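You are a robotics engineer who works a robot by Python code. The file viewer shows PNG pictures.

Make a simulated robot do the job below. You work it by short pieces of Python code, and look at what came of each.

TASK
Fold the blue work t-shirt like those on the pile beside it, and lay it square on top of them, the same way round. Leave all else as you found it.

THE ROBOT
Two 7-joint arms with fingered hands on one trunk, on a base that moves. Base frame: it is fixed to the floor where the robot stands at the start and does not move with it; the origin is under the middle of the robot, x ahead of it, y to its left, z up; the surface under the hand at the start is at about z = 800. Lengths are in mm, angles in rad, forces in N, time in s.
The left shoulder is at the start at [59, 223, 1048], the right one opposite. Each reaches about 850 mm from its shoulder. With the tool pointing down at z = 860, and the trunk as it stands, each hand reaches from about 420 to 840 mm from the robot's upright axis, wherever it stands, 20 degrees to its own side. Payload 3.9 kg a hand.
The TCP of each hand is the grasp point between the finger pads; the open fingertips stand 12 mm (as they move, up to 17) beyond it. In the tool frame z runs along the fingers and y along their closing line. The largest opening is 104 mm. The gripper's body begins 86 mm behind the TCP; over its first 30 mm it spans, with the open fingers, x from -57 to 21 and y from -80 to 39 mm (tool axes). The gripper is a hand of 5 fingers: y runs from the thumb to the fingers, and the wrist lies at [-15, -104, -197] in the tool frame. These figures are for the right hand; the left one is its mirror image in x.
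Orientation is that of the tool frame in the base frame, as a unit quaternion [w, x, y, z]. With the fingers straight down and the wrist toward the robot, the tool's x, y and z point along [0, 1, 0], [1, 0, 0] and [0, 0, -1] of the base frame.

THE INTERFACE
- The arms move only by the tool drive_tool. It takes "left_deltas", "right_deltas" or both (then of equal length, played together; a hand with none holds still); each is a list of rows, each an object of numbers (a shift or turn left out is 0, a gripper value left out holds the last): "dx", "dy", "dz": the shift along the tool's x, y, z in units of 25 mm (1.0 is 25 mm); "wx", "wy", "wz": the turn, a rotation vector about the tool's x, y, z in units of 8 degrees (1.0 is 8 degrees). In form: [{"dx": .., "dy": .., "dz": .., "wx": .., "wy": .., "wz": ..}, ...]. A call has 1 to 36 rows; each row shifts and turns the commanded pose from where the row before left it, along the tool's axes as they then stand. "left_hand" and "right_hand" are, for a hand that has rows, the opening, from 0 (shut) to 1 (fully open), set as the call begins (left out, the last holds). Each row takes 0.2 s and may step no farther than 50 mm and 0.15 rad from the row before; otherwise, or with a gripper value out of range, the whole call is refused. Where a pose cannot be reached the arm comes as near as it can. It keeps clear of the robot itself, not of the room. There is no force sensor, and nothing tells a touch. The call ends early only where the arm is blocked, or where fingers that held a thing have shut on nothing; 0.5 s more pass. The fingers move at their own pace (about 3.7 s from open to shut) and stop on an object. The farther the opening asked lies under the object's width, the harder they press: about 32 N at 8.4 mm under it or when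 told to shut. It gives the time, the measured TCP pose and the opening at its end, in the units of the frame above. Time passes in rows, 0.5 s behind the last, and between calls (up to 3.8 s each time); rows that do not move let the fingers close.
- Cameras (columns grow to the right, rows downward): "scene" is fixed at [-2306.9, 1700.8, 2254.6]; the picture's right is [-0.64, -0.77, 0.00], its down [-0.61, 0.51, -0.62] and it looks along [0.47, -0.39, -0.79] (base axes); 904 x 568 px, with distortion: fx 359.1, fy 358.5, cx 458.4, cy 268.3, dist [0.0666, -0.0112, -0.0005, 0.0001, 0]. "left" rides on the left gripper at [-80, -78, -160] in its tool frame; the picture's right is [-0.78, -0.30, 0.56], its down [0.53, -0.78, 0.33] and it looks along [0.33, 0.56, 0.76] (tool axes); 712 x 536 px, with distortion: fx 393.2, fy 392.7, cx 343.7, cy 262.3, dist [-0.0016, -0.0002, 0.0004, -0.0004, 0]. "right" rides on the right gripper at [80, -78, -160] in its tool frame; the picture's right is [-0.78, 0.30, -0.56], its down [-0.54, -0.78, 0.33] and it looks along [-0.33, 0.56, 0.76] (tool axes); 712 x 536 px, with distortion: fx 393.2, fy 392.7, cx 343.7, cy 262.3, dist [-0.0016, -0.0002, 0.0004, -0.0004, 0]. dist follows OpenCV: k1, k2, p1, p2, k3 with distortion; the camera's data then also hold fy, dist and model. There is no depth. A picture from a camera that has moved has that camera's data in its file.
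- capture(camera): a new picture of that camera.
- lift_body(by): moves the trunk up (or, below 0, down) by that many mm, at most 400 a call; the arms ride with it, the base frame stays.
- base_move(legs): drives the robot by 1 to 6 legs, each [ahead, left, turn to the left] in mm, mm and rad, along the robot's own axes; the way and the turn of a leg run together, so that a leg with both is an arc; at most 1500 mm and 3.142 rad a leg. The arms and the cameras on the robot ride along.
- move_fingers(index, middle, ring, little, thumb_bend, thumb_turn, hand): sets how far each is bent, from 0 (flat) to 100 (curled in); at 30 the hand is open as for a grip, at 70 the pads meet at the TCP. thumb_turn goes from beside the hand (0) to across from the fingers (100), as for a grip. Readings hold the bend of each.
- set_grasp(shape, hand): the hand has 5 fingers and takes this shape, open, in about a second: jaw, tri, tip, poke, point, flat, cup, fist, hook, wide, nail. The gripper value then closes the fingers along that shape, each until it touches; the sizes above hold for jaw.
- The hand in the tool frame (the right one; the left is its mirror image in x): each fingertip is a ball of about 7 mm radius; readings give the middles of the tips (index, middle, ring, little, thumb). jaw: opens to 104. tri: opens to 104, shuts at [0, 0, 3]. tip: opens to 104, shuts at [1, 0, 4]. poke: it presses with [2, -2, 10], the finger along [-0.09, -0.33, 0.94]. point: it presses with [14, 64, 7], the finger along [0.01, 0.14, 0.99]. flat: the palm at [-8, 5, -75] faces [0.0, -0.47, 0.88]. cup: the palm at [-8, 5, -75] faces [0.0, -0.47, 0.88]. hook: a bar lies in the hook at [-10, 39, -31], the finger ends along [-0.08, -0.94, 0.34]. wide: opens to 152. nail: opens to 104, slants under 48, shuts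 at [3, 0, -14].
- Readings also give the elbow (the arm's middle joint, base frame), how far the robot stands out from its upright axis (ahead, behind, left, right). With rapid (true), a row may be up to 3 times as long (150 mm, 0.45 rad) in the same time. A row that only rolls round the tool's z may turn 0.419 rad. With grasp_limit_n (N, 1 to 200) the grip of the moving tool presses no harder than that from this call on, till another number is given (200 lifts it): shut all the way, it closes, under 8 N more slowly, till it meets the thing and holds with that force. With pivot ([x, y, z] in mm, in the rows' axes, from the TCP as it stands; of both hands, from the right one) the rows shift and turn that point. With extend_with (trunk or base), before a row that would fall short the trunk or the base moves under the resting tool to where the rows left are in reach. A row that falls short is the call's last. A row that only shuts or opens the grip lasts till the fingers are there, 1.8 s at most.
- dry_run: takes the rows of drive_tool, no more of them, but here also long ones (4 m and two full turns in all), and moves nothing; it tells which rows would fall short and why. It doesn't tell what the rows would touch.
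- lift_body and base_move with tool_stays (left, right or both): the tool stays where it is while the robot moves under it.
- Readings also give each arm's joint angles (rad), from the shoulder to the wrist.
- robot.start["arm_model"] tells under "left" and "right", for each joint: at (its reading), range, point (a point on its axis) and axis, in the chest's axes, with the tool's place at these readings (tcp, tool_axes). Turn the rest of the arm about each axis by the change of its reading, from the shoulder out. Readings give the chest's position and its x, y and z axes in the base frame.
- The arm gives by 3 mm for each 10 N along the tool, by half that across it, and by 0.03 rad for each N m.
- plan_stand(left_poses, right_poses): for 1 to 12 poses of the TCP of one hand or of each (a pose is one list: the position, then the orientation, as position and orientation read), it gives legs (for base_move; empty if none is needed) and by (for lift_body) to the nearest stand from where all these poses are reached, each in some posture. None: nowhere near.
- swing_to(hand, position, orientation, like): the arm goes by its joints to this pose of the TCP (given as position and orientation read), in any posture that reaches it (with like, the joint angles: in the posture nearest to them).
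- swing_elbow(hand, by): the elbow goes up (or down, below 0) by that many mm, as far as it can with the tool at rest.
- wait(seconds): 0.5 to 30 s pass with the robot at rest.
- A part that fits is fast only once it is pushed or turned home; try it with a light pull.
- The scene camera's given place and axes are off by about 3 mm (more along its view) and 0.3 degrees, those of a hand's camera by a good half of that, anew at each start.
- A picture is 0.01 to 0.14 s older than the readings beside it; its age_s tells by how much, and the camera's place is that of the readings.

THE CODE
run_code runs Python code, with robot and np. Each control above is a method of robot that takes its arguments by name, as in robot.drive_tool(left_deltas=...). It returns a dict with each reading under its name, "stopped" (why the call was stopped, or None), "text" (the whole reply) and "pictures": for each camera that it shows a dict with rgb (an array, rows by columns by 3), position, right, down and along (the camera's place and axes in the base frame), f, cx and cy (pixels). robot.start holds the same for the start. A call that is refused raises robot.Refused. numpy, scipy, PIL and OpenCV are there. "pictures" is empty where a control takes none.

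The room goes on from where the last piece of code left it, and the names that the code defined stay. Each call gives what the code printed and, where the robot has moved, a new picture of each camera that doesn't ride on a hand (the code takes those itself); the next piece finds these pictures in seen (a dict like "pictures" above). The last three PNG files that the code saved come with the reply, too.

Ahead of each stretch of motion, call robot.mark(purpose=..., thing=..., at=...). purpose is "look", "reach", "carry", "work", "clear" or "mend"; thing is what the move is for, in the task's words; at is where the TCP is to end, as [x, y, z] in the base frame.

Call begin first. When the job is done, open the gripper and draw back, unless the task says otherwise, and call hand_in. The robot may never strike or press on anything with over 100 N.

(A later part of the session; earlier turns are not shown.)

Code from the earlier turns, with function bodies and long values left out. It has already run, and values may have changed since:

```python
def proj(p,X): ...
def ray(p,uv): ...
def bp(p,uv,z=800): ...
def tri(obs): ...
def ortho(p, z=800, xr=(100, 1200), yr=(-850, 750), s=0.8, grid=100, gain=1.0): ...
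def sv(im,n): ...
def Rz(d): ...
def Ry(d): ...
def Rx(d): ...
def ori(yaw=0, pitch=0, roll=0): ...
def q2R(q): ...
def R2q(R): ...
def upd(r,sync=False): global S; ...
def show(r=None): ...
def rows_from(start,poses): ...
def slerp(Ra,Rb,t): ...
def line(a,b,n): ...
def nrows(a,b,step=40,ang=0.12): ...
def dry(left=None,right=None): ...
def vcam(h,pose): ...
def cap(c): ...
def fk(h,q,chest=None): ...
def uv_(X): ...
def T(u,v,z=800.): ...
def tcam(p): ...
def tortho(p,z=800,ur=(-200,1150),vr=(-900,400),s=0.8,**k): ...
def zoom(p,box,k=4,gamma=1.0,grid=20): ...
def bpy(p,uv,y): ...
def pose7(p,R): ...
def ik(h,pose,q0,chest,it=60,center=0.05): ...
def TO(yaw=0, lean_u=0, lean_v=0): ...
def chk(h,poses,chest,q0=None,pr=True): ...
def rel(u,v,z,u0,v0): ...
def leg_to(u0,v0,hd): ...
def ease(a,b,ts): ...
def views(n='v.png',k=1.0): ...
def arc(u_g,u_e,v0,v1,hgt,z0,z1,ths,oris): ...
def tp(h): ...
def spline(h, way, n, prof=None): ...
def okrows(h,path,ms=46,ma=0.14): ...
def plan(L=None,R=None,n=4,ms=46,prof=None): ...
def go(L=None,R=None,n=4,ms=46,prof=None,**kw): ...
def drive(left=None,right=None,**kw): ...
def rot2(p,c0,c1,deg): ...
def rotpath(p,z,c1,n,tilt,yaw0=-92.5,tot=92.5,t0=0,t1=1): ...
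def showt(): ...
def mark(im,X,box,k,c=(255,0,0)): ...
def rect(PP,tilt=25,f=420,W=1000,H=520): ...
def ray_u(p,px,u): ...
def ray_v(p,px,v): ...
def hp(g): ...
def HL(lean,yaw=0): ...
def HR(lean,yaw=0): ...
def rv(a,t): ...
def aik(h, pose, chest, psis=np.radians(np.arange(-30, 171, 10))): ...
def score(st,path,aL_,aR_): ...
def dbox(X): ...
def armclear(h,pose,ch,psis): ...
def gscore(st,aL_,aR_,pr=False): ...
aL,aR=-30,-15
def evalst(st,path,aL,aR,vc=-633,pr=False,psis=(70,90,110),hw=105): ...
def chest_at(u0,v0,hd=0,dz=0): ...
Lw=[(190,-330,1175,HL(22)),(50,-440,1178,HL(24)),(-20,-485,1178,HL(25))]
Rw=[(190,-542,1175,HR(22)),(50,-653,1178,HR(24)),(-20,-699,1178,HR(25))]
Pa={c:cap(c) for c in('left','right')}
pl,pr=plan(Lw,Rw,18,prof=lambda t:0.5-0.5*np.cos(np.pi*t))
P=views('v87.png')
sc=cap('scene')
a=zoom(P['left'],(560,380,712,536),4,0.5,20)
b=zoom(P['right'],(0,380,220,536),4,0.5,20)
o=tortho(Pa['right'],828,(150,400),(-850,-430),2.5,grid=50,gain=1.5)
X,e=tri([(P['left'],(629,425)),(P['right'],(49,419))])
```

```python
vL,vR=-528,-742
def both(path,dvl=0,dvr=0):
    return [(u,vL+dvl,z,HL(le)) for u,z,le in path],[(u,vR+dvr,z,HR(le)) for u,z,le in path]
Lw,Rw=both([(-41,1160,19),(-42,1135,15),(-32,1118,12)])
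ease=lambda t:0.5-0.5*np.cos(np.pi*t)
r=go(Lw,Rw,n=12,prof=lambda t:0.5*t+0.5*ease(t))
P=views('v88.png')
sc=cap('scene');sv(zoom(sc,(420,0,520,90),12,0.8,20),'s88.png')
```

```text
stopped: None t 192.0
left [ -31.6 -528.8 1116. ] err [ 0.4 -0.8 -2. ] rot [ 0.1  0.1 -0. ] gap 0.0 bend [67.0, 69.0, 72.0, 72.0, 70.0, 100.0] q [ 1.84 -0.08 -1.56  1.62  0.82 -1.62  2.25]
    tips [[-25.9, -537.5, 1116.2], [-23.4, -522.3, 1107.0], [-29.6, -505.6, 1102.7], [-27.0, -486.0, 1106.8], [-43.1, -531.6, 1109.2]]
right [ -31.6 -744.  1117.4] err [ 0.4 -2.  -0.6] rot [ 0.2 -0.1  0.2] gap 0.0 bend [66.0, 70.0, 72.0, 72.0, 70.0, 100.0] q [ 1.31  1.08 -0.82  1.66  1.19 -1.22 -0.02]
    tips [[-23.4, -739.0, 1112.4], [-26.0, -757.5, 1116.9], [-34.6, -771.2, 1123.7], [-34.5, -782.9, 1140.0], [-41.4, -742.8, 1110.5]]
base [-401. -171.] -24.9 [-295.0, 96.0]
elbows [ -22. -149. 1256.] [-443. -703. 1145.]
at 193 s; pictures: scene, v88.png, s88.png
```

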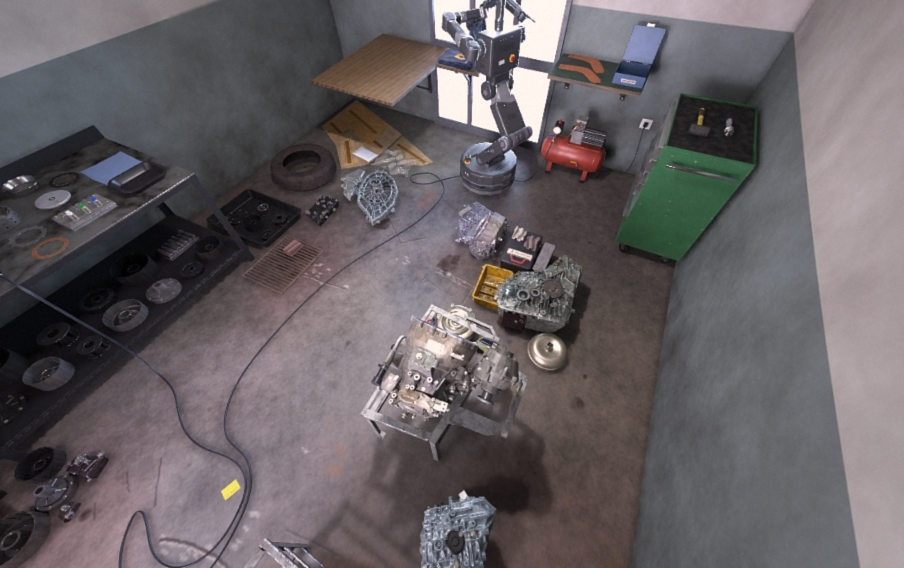

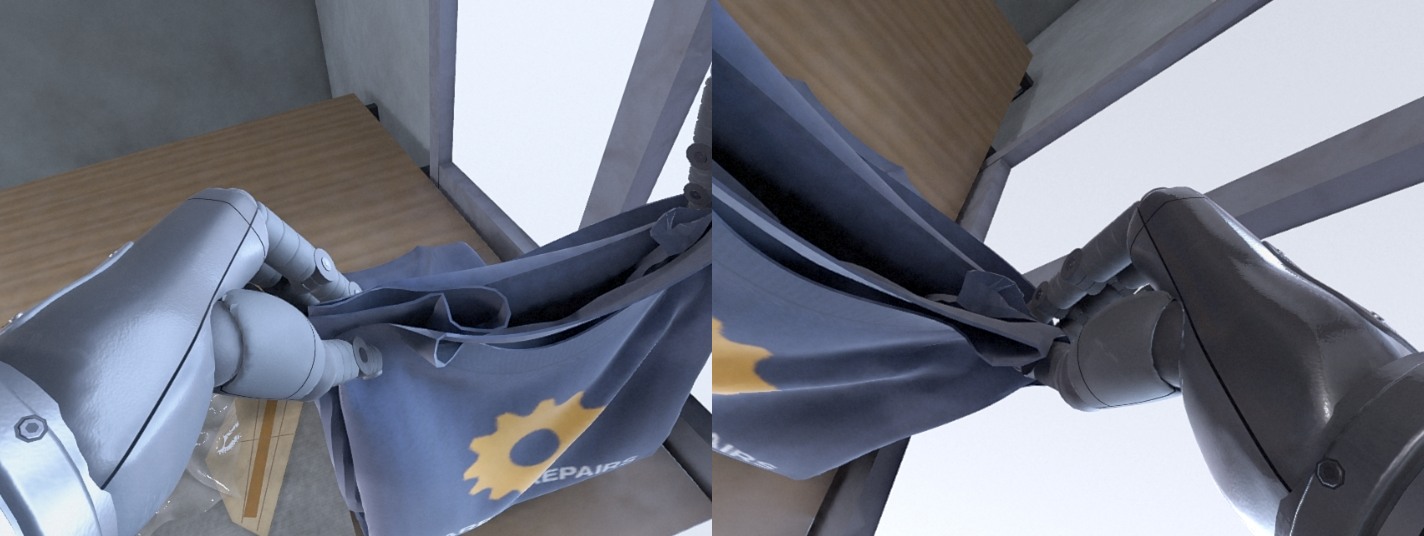

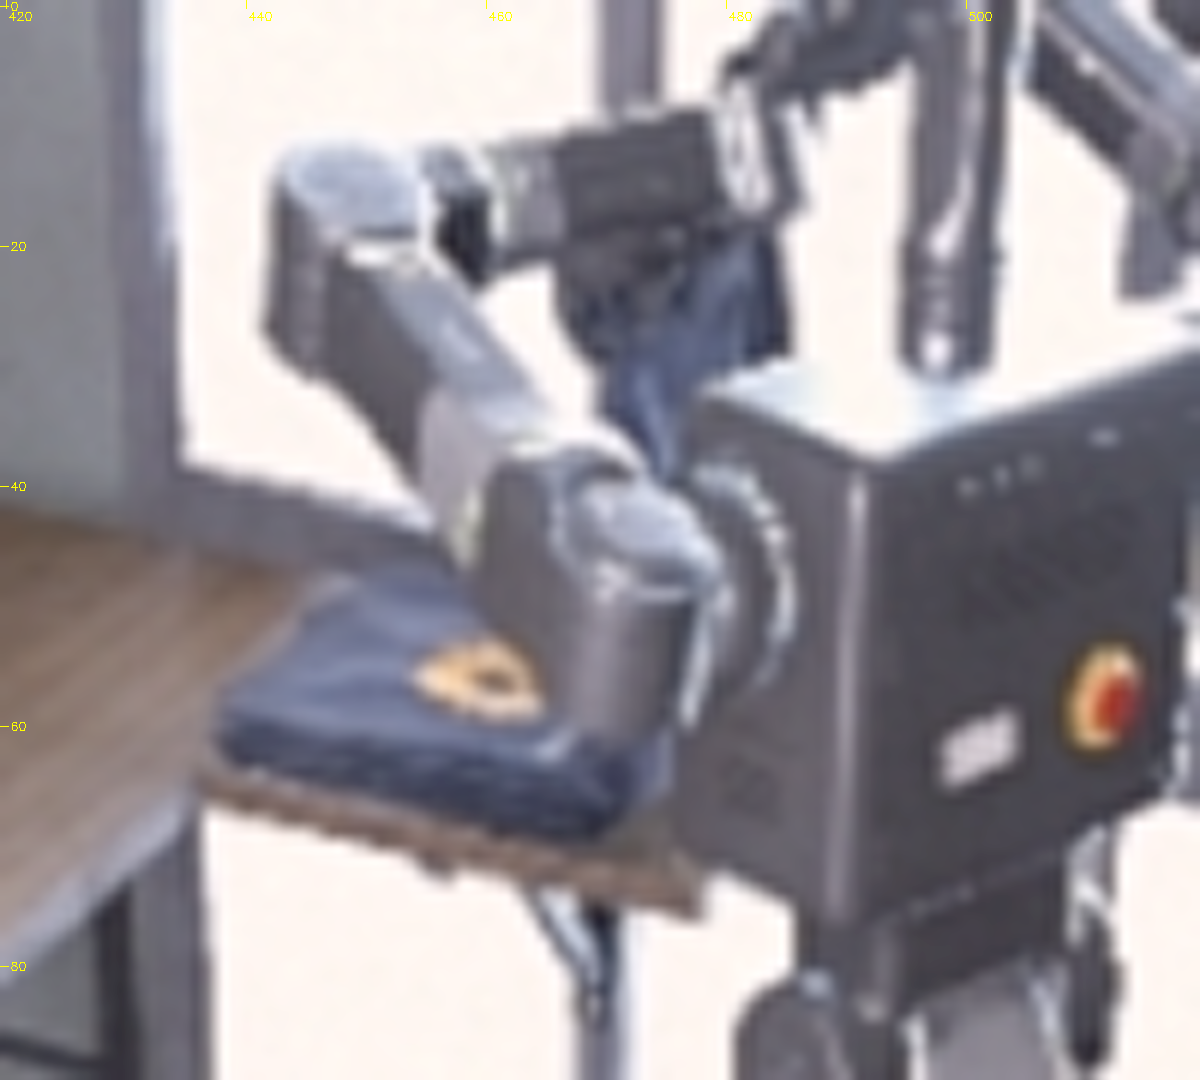

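```python
a=zoom(P['left'],(320,380,712,536),3,0.5,20);b=zoom(P['right'],(0,380,200,536),3,0.5,20)
sv(np.hstack([a,b]),'z88.png')
def match(PP,pxl,pxr,rad=6):
    best=None
    X,e=tri([(PP['left'],pxl),(PP['right'],pxr)]);return np.round(uv_(X)),np.round(e[0],1)
print('corner',match(P,(652,455),(90,479)))
print('S',match(P,(636,457),(64,470)))
for px in[(470,531),(520,511),(580,487),(640,461),(366,535),(355,505)]:
    print(px,[np.round(ray_u(P['left'],px,u)).tolist() for u in(-70,-60,-50,-40)])
for h in P: print(h,np.round(uv_(P[h]['position'])))
```

```text
corner (array([ -77., -765.,  860.]), array([-1. , -1.4]))
S (array([ -80., -735.,  889.]), array([0.1, 0.1]))
(470, 531) [[-70.0, -595.0, 787.0], [-60.0, -605.0, 722.0], [-50.0, -615.0, 656.0], [-40.0, -625.0, 590.0]]
(520, 511) [[-70.0, -650.0, 789.0], [-60.0, -668.0, 724.0], [-50.0, -685.0, 659.0], [-40.0, -703.0, 594.0]]
(580, 487) [[-70.0, -718.0, 792.0], [-60.0, -744.0, 727.0], [-50.0, -771.0, 662.0], [-40.0, -798.0, 597.0]]
(640, 461) [[-70.0, -783.0, 804.0], [-60.0, -818.0, 741.0], [-50.0, -854.0, 678.0], [-40.0, -889.0, 615.0]]
(366, 535) [[-70.0, -500.0, 923.0], [-60.0, -498.0, 876.0], [-50.0, -495.0, 828.0], [-40.0, -493.0, 781.0]]
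(355, 505) [[-70.0, -503.0, 1002.0], [-60.0, -501.0, 965.0], [-50.0, -498.0, 928.0], [-40.0, -496.0, 892.0]]
left [-144. -519. 1274.]
right [-136. -626. 1232.]
at 193 s; pictures: z88.png
```

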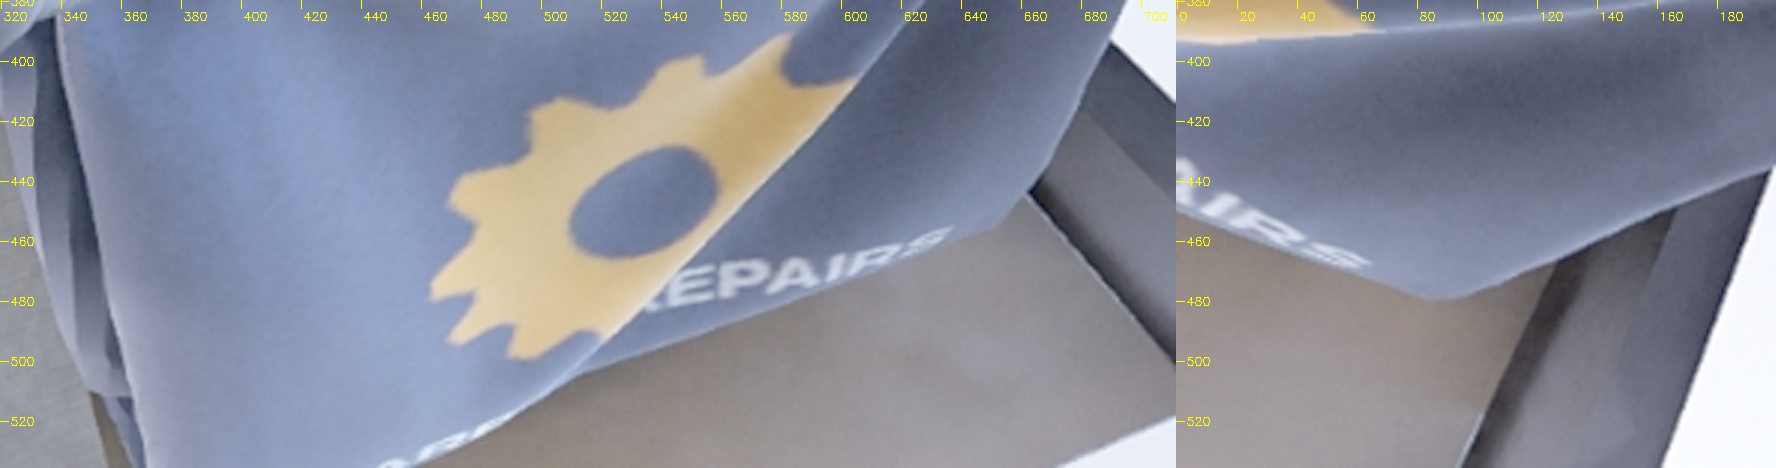

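```python
Lw,Rw=both([(5,1113,9),(50,1088,6),(98,1045,3),(128,1010,0)],0,1)
r=go(Lw,Rw,n=11,prof=lambda t:0.6*t+0.4*ease(t))
P=views('v89.png')
sc=cap('scene');sv(zoom(sc,(420,0,520,90),12,0.8,20),'s89.png')
```

```text
stopped: None t 195.3
left [ 128.3 -527.9 1008.7] err [ 0.3  0.1 -1.3] rot [ 0.3  0.1 -0.1] gap 0.0 bend [67.0, 70.0, 72.0, 72.0, 70.0, 100.0] q [ 1.61  0.06 -1.59  1.22  0.85 -1.16  1.94]
    tips [[133.1, -536.0, 1007.4], [133.2, -519.7, 998.5], [128.0, -502.9, 996.2], [130.9, -485.0, 998.9], [115.6, -530.6, 1004.4]]
right [ 128.6 -742.4 1009.1] err [ 0.6 -1.4 -0.9] rot [ 0.1 -0.1  0.1] gap 0.0 bend [66.0, 70.0, 72.0, 72.0, 70.0, 100.0] q [ 1.44  0.48 -0.98  0.82  1.01 -1.13 -0.28]
    tips [[134.4, -736.7, 1002.4], [132.6, -755.7, 1007.0], [126.9, -769.6, 1015.9], [130.4, -781.3, 1031.9], [116.5, -740.8, 1004.0]]
base [-401. -171.] -24.9 [-295.0, 96.0]
elbows [   9. -112. 1180.] [-264. -627. 1139.]
at 196 s; pictures: scene, v89.png, s89.png
```

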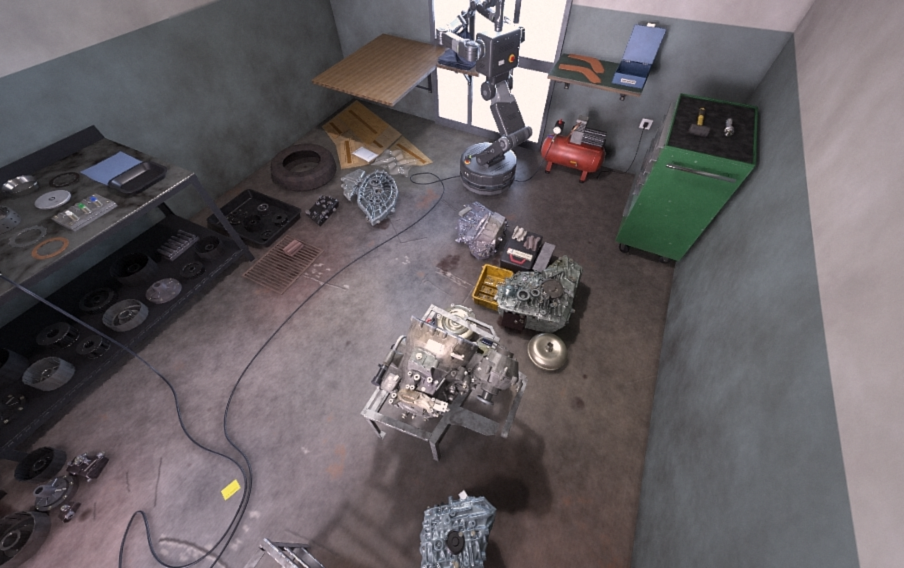

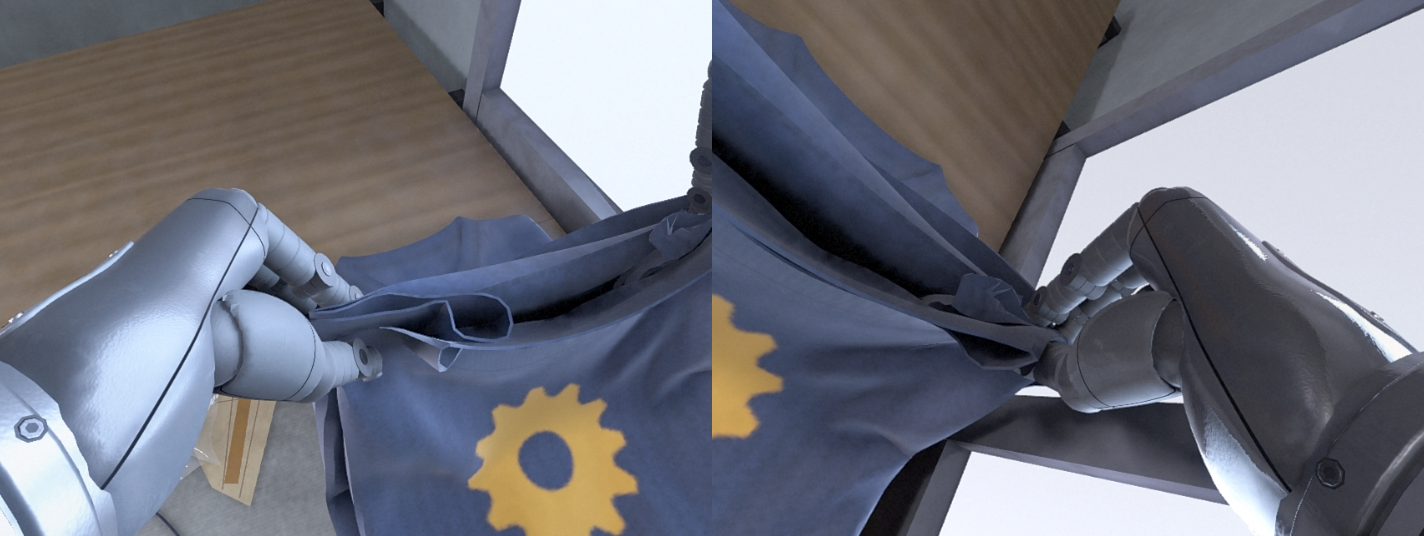

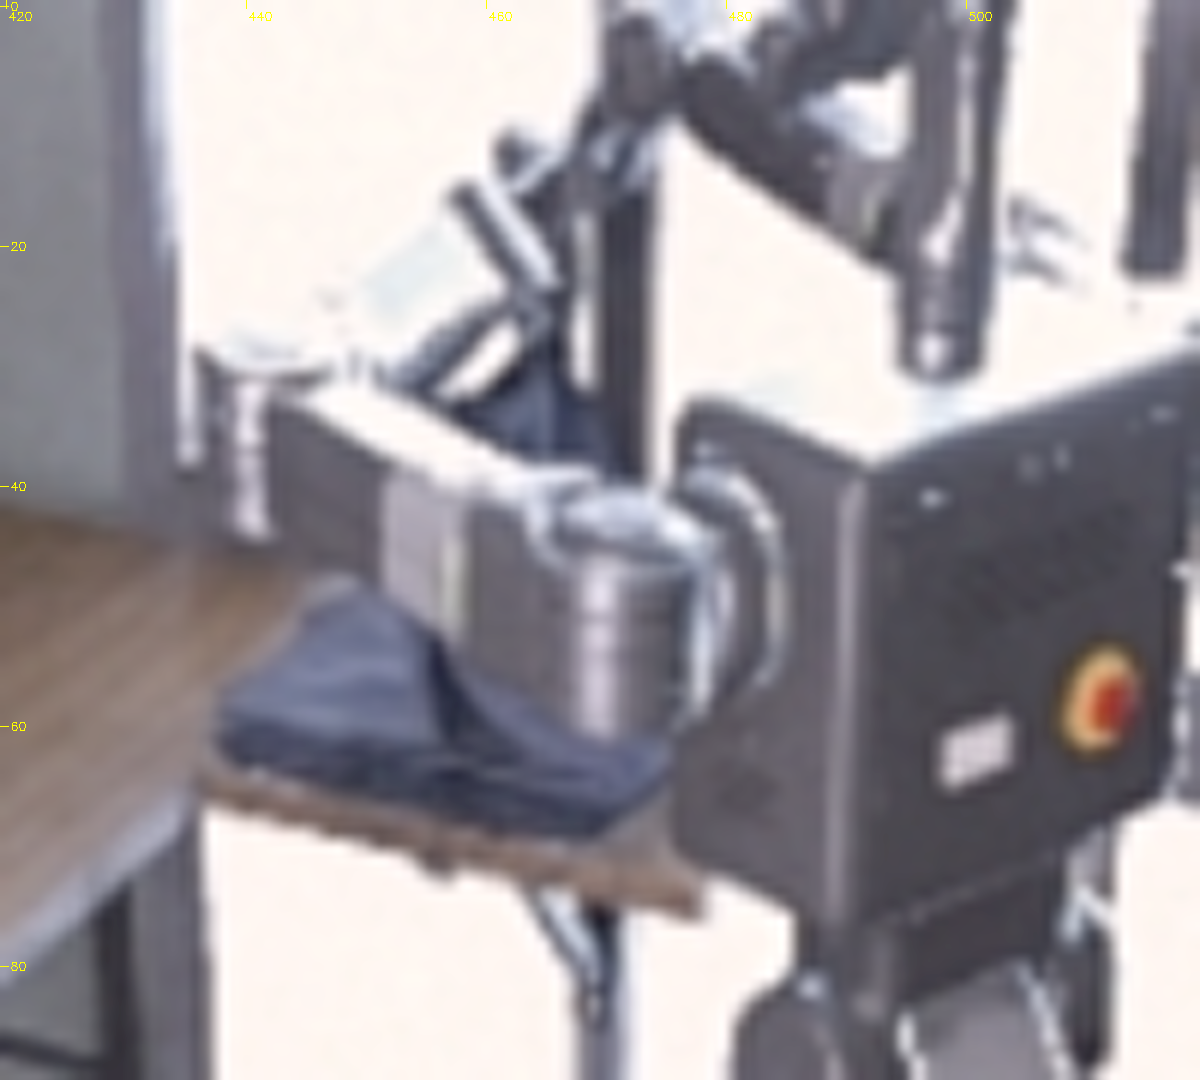

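```python
pathB=[(128,1010,0),(190,945,-10),(254,866,-22),(335,895,-22),(350,960,-10)]
rs=[(round(float(score((u0,v0,hd,0),pathB,aL,aR)),2),u0,v0,hd) for u0 in (-180,-150,-120,-90,-60) for v0 in(-130,-150,-170,-190) for hd in(-14,-20,-25,-32)]
rs.sort(reverse=True);print(rs[:10])
evalst((-130,-165,-25,0),pathB,aL,aR,vc=-635,hw=107,pr=True)
X,e=tri([(P['left'],(637,484)),(P['right'],(70,381))]);print('gear tooth',np.round(uv_(X)),e)
for px in[(345,500),(340,440),(357,535)]: print(px,[np.round(ray_u(P['left'],px,u)).tolist() for u in(20,40,60,80)])
for px in[(460,217),(340,257),(525,216)]: print('pile',np.round(uv_(bp(P['left'],px,815))))
for px in[(88,37),(228,168)]: print('pile R',np.round(uv_(bp(P['right'],px,815))))
```

```text
[(-0.08, -180, -190, -20), (-0.09, -150, -150, -20), (-0.11, -150, -190, -25), (-0.12, -180, -190, -14), (-0.17, -120, -130, -25), (-0.18, -180, -170, -14), (-0.19, -90, -130, -32), (-0.19, -150, -170, -25), (-0.2, -150, -170, -20), (-0.26, -120, -170, -32)]
left 128 1010 0 m [0.13, 0.17, 0.14] [ 1.6  -0.23 -1.59  1.7   0.77 -1.71  2.49] elb [ 226. -191. 1176.] d 446 wrist(rob) [ 246. -163. 1173.]
right 128 1010 0 m [0.62, 0.62, 0.62] [ 1.87  1.42 -1.78  1.9   1.34 -0.97  0.03] elb [-279. -697. 1193.] d 400 wrist(rob) [ 368. -425. 1204.]
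left 190 945 -10 m [0.32, 0.33, 0.28] [ 1.52 -0.08 -1.66  1.61  0.81 -1.41  2.42] elb [ 257. -149. 1150.] d 467 wrist(rob) [ 329. -124. 1124.]
right 190 945 -10 m [0.69, 0.89, 0.34] [ 1.51  1.13 -1.52  1.62  1.26 -1.08  0.03] elb [-182. -705. 1166.] d 463 wrist(rob) [ 456. -384. 1154.]
left 254 866 -22 m [0.41, 0.41, 0.35] [ 1.42  0.01 -1.72  1.35  0.97 -1.07  2.21] elb [ 266. -123. 1114.] d 518 wrist(rob) [ 422.  -81. 1056.]
right 254 866 -22 m [0.68, 0.86, 0.59] [ 1.41  0.75 -1.52  1.14  1.26 -1.15 -0.12] elb [ -68. -672. 1130.] d 553 wrist(rob) [ 555. -338. 1085.]
left 335 895 -22 m [0.42, 0.43, 0.39] [ 1.46  0.03 -1.66  1.13  1.13 -1.01  1.93] elb [ 272. -118. 1130.] d 554 wrist(rob) [ 496.  -46. 1085.]
right 335 895 -22 m [0.55, 0.55, 0.55] [ 1.5   0.42 -1.55  0.59  1.39 -1.15 -0.35] elb [  25. -609. 1146.] d 615 wrist(rob) [ 628. -303. 1114.]
left 350 960 -10 m [0.43, 0.45, 0.41] [ 1.54  0.05 -1.61  1.26  0.95 -1.14  2.01] elb [ 277. -114. 1158.] d 534 wrist(rob) [ 474.  -56. 1139.]
right 350 960 -10 m [0.81, 0.85, 0.59] [ 1.59  0.59 -1.57  0.89  1.39 -1.05 -0.19] elb [ -16. -646. 1174.] d 586 wrist(rob) [ 601. -316. 1169.]
gear tooth [  49. -653.  955.] [array([ -0.7, -49.6]), array([-75.6,  36. ])]
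(345, 500) [[20.0, -551.0, 1605.0], [40.0, -530.0, 1334.0], [60.0, -508.0, 1062.0], [80.0, -487.0, 791.0]]
(340, 440) [[20.0, -527.0, 1346.0], [40.0, -521.0, 1243.0], [60.0, -516.0, 1139.0], [80.0, -510.0, 1036.0]]
(357, 535) [[20.0, -897.0, 6309.0], [40.0, -651.0, 2984.0], [60.0, -405.0, -341.0], [80.0, -159.0, -3665.0]]
pile [ 312. -708.  815.]
pile [ 310. -556.  815.]
pile [ 286. -777.  815.]
pile R [ 311. -552.  815.]
pile R [ 313. -701.  815.]
at 196 s; pictures: none, as the robot has not moved
```

```python
r=robot.base_move(legs=[leg_to(-142,-162,-23)],tool_stays='both');upd(r,True);showt()
P=views('v90.png')
sc=cap('scene');sv(zoom(sc,(400,0,520,90),11,0.8,20),'s90.png')
for px in[(460,217),(340,257),(525,216)]: print('pile',np.round(uv_(bp(P['left'],px,815))))
```

```text
stopped: None t 201.6
left [ 131.1 -525.7 1008.3] err [0. 0. 0.] rot [0. 0. 0.] gap 0.0 bend [67.0, 70.0, 72.0, 72.0, 70.0, 100.0] q [ 1.63 -0.26 -1.61  1.64  0.8  -1.64  2.47]
    tips [[136.0, -533.8, 1007.0], [136.0, -517.6, 998.2], [130.7, -500.7, 995.8], [133.4, -482.8, 998.6], [118.4, -528.6, 1004.0]]
right [ 132.5 -739.6 1009.5] err [0. 0. 0.] rot [0. 0. 0.] gap 0.0 bend [66.0, 70.0, 72.0, 72.0, 70.0, 100.0] q [ 1.04  1.41 -0.86  1.87  1.27 -1.1  -0.01]
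    tips [[138.3, -733.8, 1002.8], [136.5, -752.9, 1007.4], [130.8, -766.7, 1016.4], [134.3, -778.4, 1032.4], [120.4, -738.0, 1004.4]]
base [-143. -156.] -22.7 [-296.0, 95.0]
elbows [ 213. -173. 1189.] [-270. -691. 1155.]
pile [ 316. -704.  815.]
pile [ 313. -552.  815.]
pile [ 290. -773.  815.]
at 202 s; pictures: scene, v90.png, s90.png
```

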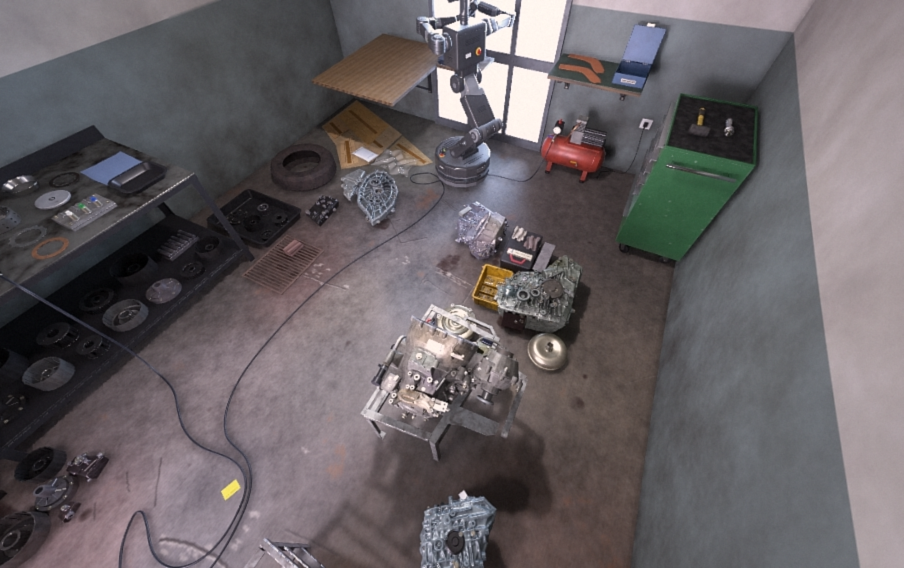

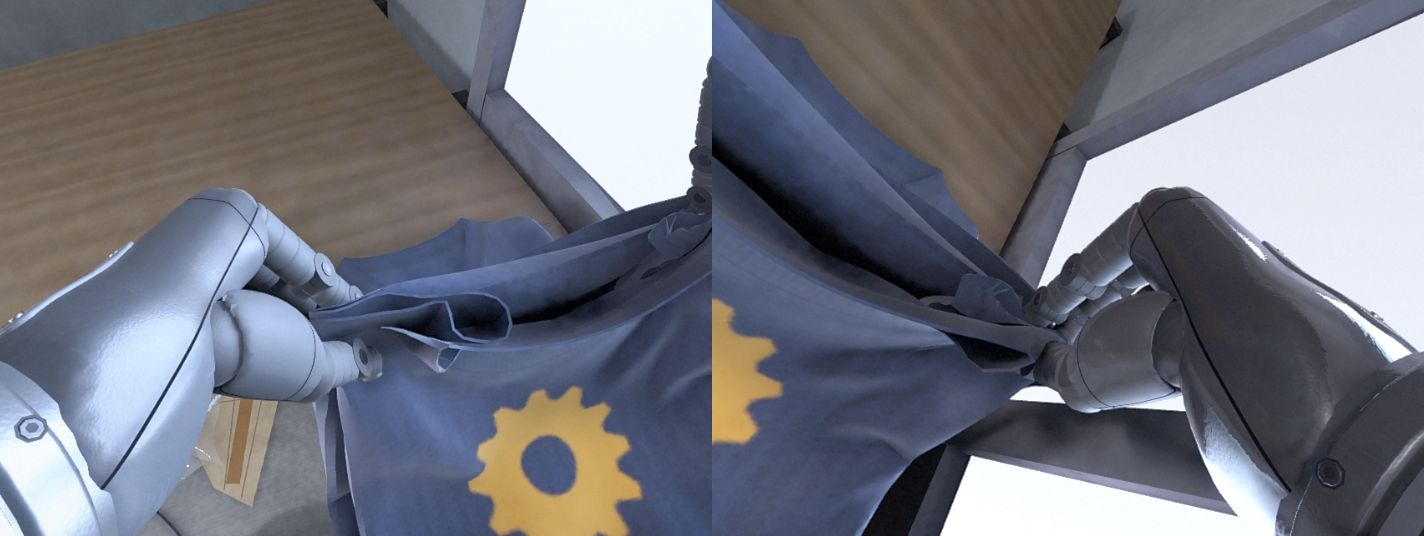

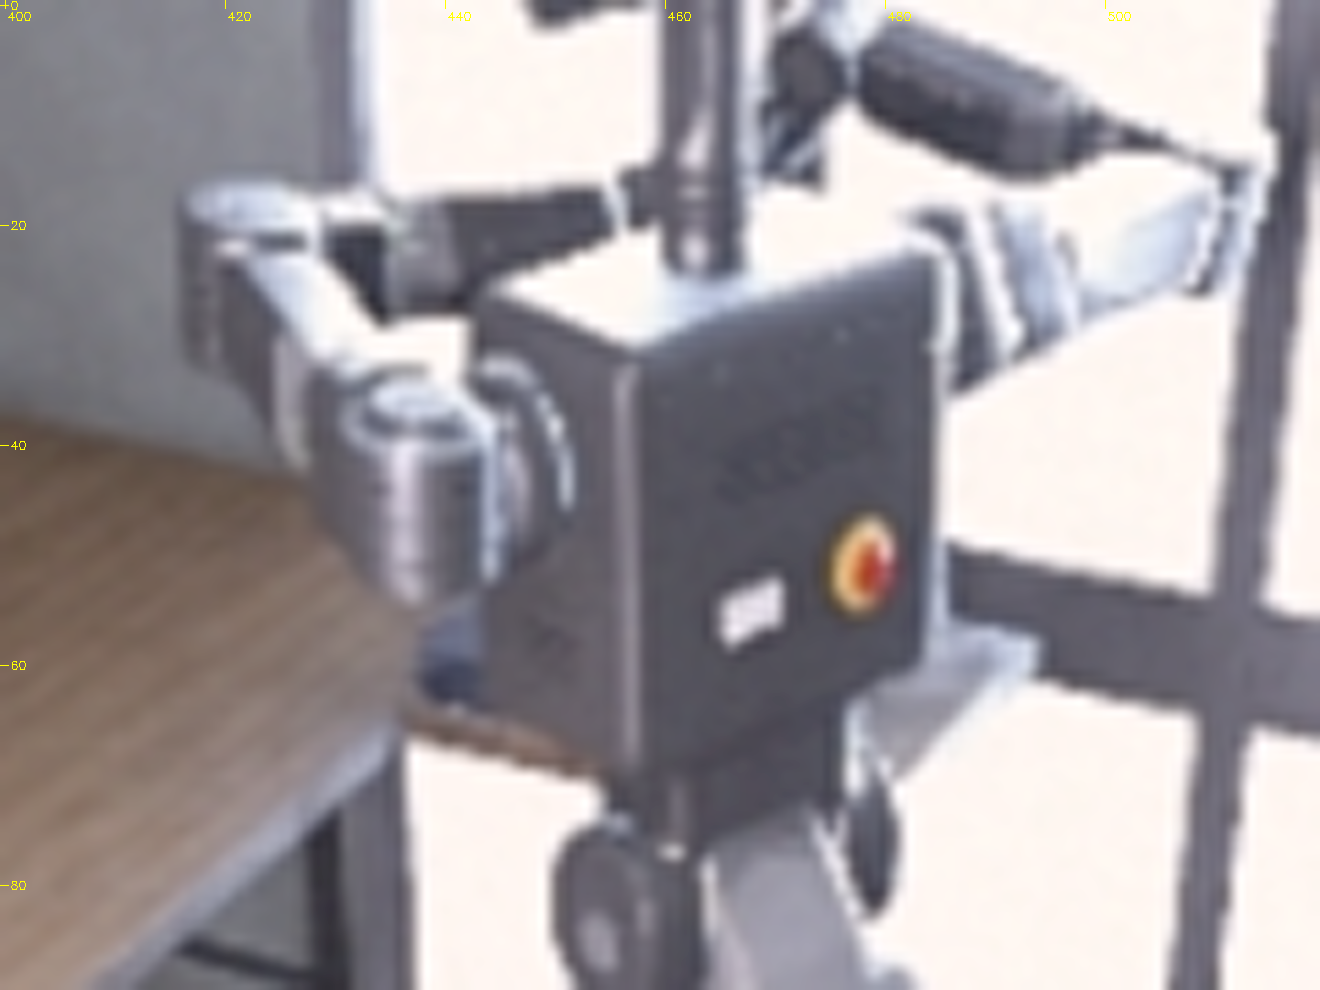

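```python
vL,vR=-525,-739
Lw=[(192,vL,955,HL(-12)),(236,vL,905,HL(-24)),(256,vL,870,HL(-33))]
Rw=[(193,vR,952,HR(-12)),(237,vR,900,HR(-24)),(257,vR,864,HR(-33))]
r=go(Lw,Rw,n=12,prof=lambda t:0.6*t+0.4*ease(t))
P=views('v91.png')
sc=cap('scene');sv(zoom(sc,(400,0,520,90),11,0.8,20),'s91.png')
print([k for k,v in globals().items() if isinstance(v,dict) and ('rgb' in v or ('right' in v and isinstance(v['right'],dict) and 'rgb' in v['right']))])
```

```text
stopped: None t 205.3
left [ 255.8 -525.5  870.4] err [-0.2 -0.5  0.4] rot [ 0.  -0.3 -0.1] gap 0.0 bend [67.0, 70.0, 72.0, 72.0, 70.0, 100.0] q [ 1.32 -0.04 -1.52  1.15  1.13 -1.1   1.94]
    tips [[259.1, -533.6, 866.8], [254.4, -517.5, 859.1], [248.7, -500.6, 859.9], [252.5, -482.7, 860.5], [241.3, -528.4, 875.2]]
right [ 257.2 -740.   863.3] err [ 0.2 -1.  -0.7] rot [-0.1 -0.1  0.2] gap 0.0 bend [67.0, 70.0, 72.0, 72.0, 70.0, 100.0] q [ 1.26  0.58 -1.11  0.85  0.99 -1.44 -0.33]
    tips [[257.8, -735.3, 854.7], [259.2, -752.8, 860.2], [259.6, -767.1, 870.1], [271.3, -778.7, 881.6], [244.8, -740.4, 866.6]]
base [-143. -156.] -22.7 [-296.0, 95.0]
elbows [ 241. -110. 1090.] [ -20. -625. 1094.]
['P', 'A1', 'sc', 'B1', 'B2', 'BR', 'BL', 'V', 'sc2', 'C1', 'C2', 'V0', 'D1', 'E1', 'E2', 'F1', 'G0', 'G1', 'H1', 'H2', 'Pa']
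at 206 s; pictures: scene, v91.png, s91.png
```

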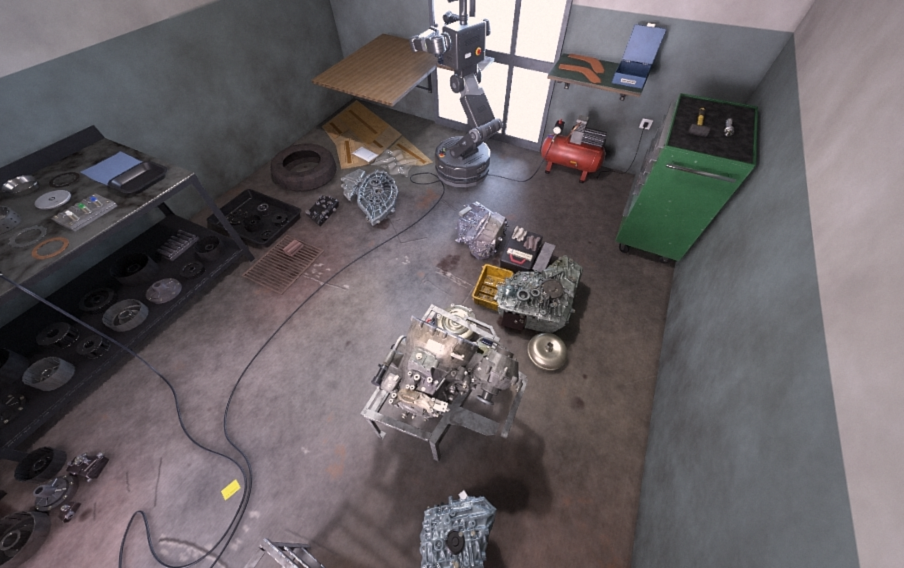

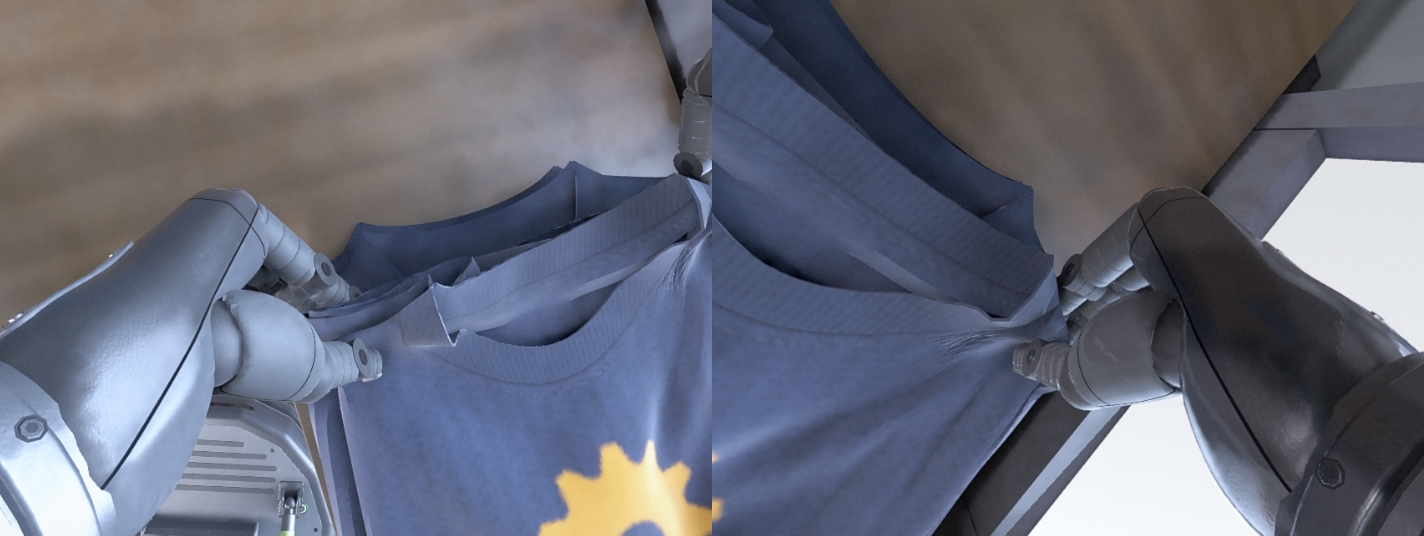

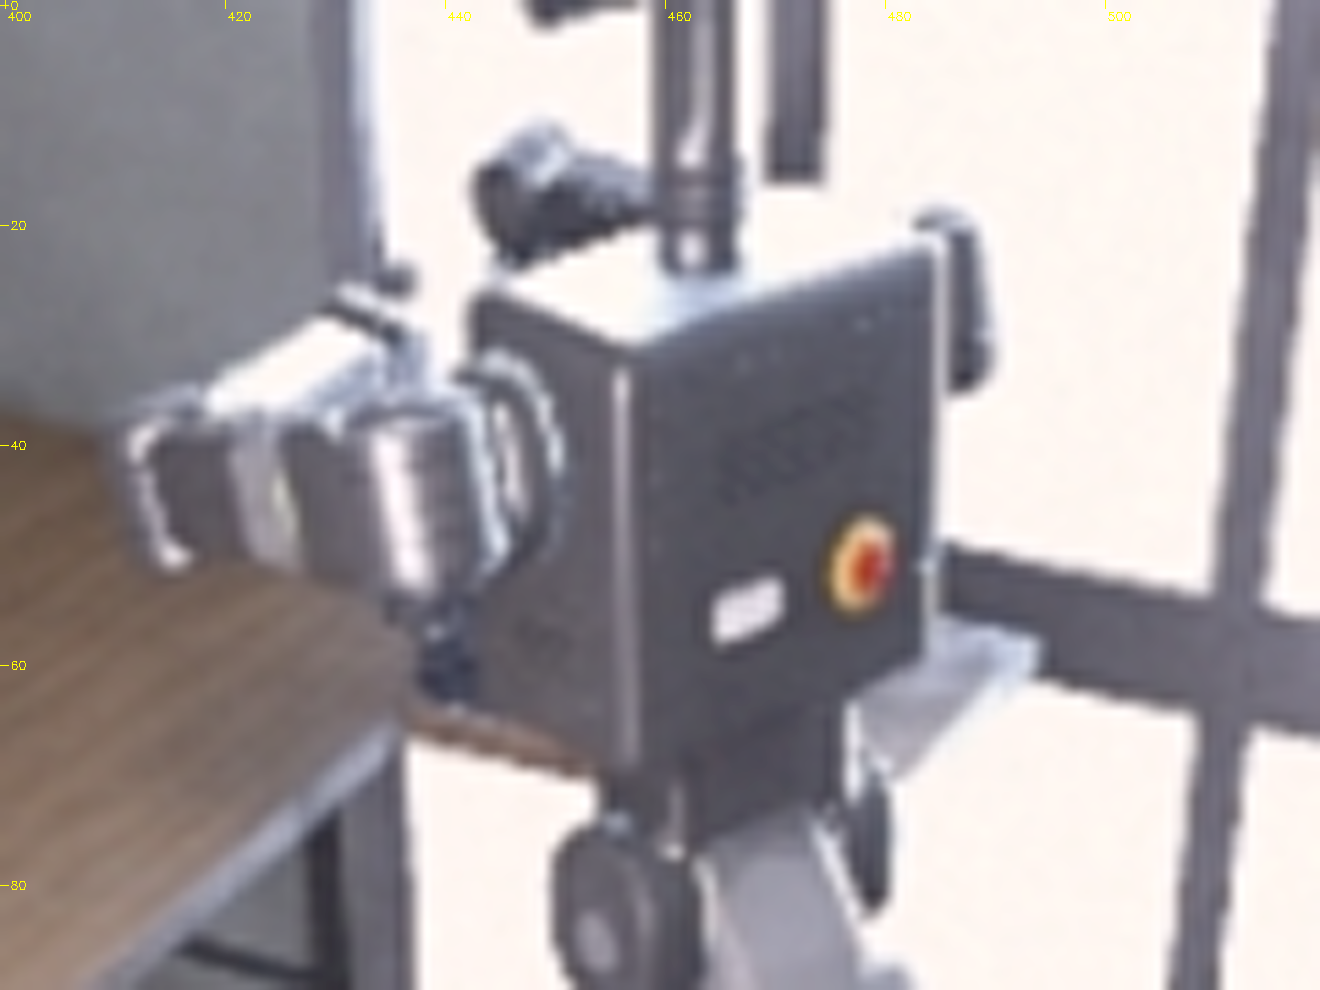

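```python
cands=[]
for k in ['A1','B1','B2','BR','BL','V','C1','C2','V0','D1','E1','E2','F1','G0','G1','H1','H2']:
    v=globals()[k]
    for nm,p in ([(k,v)] if 'rgb' in v else [(k+'.'+c,v[c]) for c in v if isinstance(v[c],dict)]):
        q=proj(p,T(120,-633,833))
        if np.isfinite(q).all() and 0<q[0]<p['rgb'].shape[1] and 0<q[1]<p['rgb'].shape[0]: cands.append((nm,p));print(nm,np.round(q),np.round(uv_(p['position'])))
ims=[tortho(P[h],850,(-80,360),(-830,-440),1.3,grid=50,gain=1.4) for h in('left','right')]
best=[c for c in cands if c[1]['rgb'].shape[1]==712]
if best: ims.append(tortho(best[0][1],833,(-80,360),(-830,-440),1.3,grid=50,gain=1.4))
sv(np.hstack(ims),'o91.png')
X,e=tri([(P['left'],(673,173)),(P['right'],(340,256))]);print('collar tip R',np.round(uv_(X)),e)
```

```text
A1 [351. 315.] [ 255. -437. 1235.]
B1.left [224.   0.] [ 316.  166. 1091.]
B1.right [381. 146.] [ 357. -363. 1092.]
B2.right [544. 350.] [ 518. -391. 1091.]
BR [381. 146.] [ 357. -363. 1092.]
BL [224.   0.] [ 316.  166. 1091.]
V0.right [684. 266.] [ 668. -232.  970.]
collar tip R [ 284. -698.  887.] [array([-0.3,  1.3]), array([ 1.5, -0.6])]
at 206 s; pictures: o91.png
```

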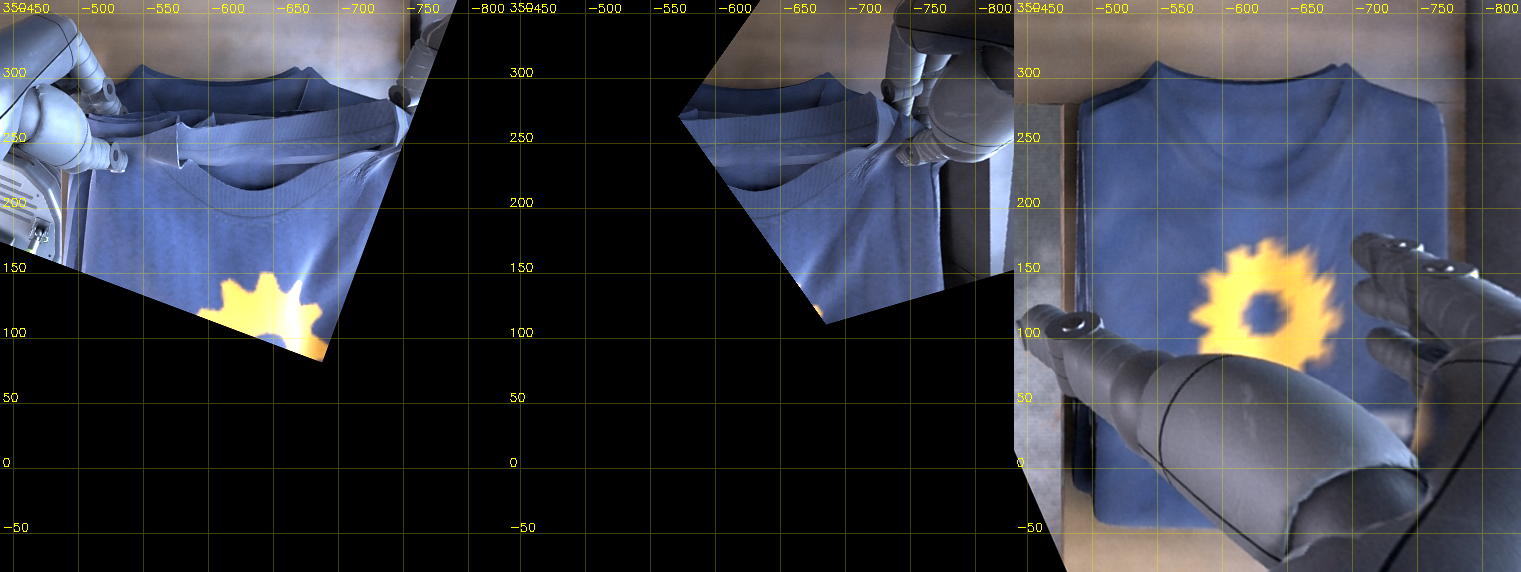

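```python
r=go([(268,-519,870,HL(-34))],[(268,-732,864,HR(-34))],n=4)
P=views('v92.png')
ims=[tortho(P[h],850,(60,360),(-830,-440),1.8,grid=50,gain=1.4) for h in('left','right')]
sv(np.hstack(ims),'o92.png')
ex=[(262,-519,877,HL(-35)),(315,-519,878,HL(-22)),(372,-519,905,HL(-6))],[(262,-732,871,HR(-35)),(315,-732,872,HR(-22)),(372,-730,900,HR(-6))]
pl,pr=plan(*ex,n=10);print(dry(pl,pr)[:200])
```

```text
stopped: None t 206.8
left [ 267.6 -519.1  870.5] err [-0.4 -0.1  0.5] rot [ 0.1 -0.  -0.1] gap 0.0 bend [67.0, 70.0, 72.0, 72.0, 70.0, 100.0] q [ 1.31 -0.02 -1.5   1.13  1.16 -1.1   1.88]
    tips [[270.9, -527.2, 866.8], [266.0, -511.0, 859.3], [260.3, -494.2, 860.2], [264.1, -476.3, 860.8], [253.2, -522.0, 875.6]]
right [ 268.8 -732.8  862.8] err [ 0.8 -0.8 -1.2] rot [ 0.3 -0.1  0. ] gap 0.0 bend [67.0, 70.0, 72.0, 72.0, 70.0, 100.0] q [ 1.28  0.52 -1.12  0.76  0.98 -1.44 -0.35]
    tips [[269.3, -728.1, 854.2], [270.8, -745.6, 859.6], [271.3, -760.0, 869.4], [283.1, -771.7, 880.6], [256.5, -733.2, 866.3]]
base [-143. -156.] -22.7 [-296.0, 95.0]
elbows [ 244. -104. 1090.] [  -3. -612. 1096.]
every row is in reach
left fingertips at the last pose, as now bent (base frame): [[561.0, -327.0, 904.0], [553.0, -313.0, 894.0], [542.0, -300.0, 893.0], [536.0, -282.0, 894.0], [541.0, -330.0, 902.0
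at 208 s; pictures: scene, v92.png, o92.png
```

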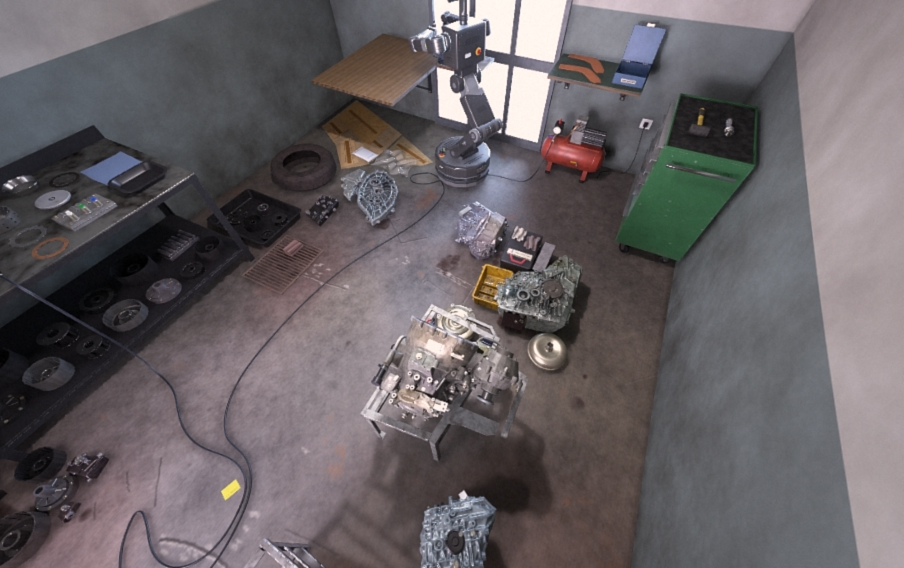

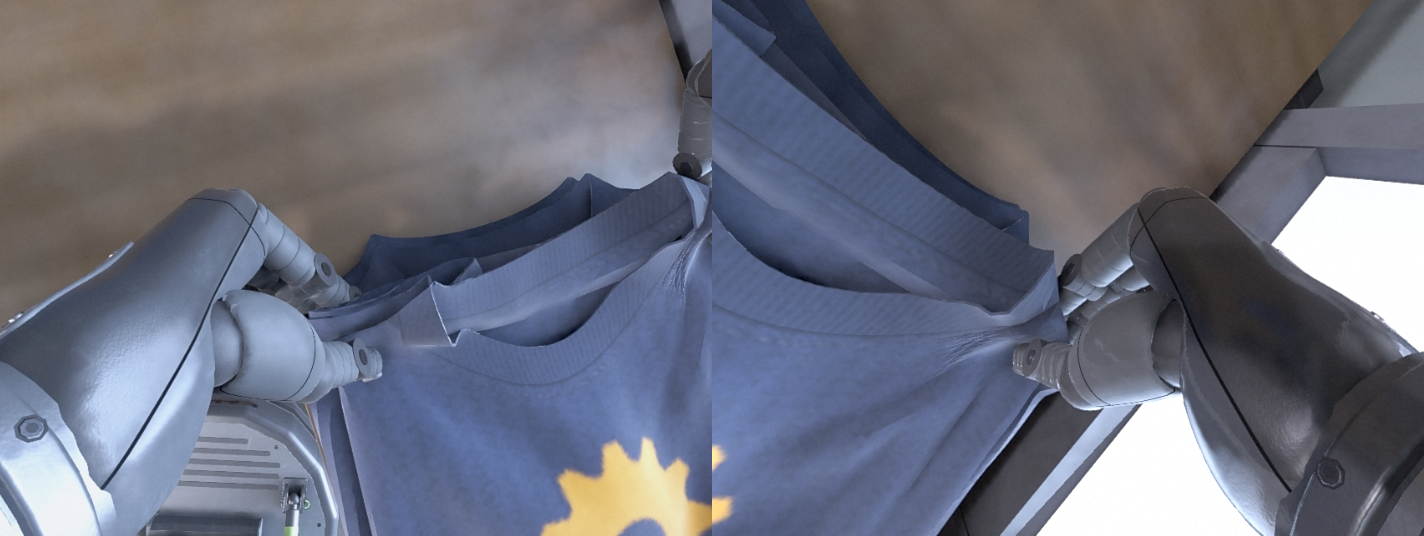

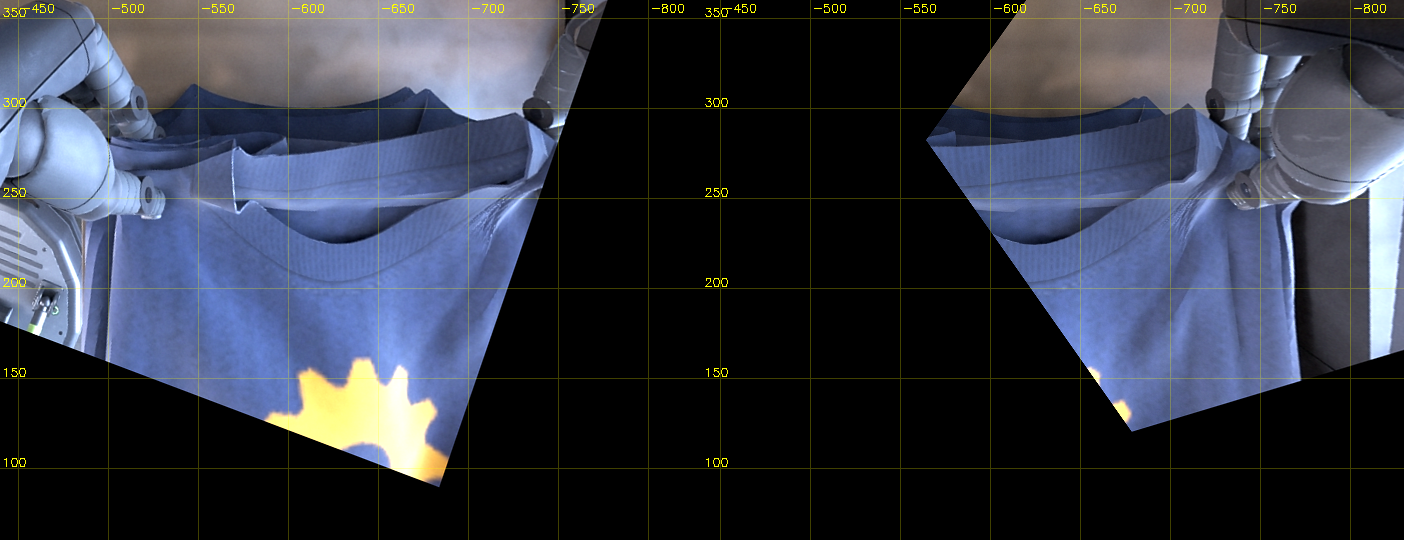

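```python
robot.mark(purpose='clear',thing='folded blue t-shirt on the pile',at=T(385,-519,930).tolist())
r=go([(269,-519,877,HL(-34))],[(269,-732,871,HR(-34))],n=8,left_hand=0.42,right_hand=0.42)
P=views('v93.png')
```

```text
stopped: None t 210.6
left [ 269.  -519.1  877.4] err [ 0.  -0.1  0.4] rot [ 0.1 -0.  -0.1] gap 43.4 bend [53.0, 53.0, 53.0, 54.0, 54.0, 100.0] q [ 1.32 -0.02 -1.5   1.13  1.17 -1.11  1.88]
    tips [[292.6, -526.1, 861.2], [287.5, -511.5, 854.1], [286.0, -494.5, 848.8], [289.0, -477.1, 851.2], [242.5, -520.9, 892.2]]
right [ 269.6 -732.9  870.9] err [ 0.6 -0.9 -0.1] rot [-0.1  0.   0.1] gap 44.5 bend [50.0, 53.0, 53.0, 53.0, 54.0, 100.0] q [ 1.3   0.51 -1.12  0.76  0.98 -1.46 -0.35]
    tips [[292.2, -728.3, 847.4], [292.4, -744.0, 853.8], [297.5, -759.5, 860.8], [308.1, -771.4, 872.0], [242.8, -734.3, 885.0]]
base [-143. -156.] -22.7 [-296.0, 95.0]
elbows [ 245. -104. 1093.] [-1.00e+00 -6.12e+02  1.10e+03]
at 211 s; pictures: scene, v93.png
```

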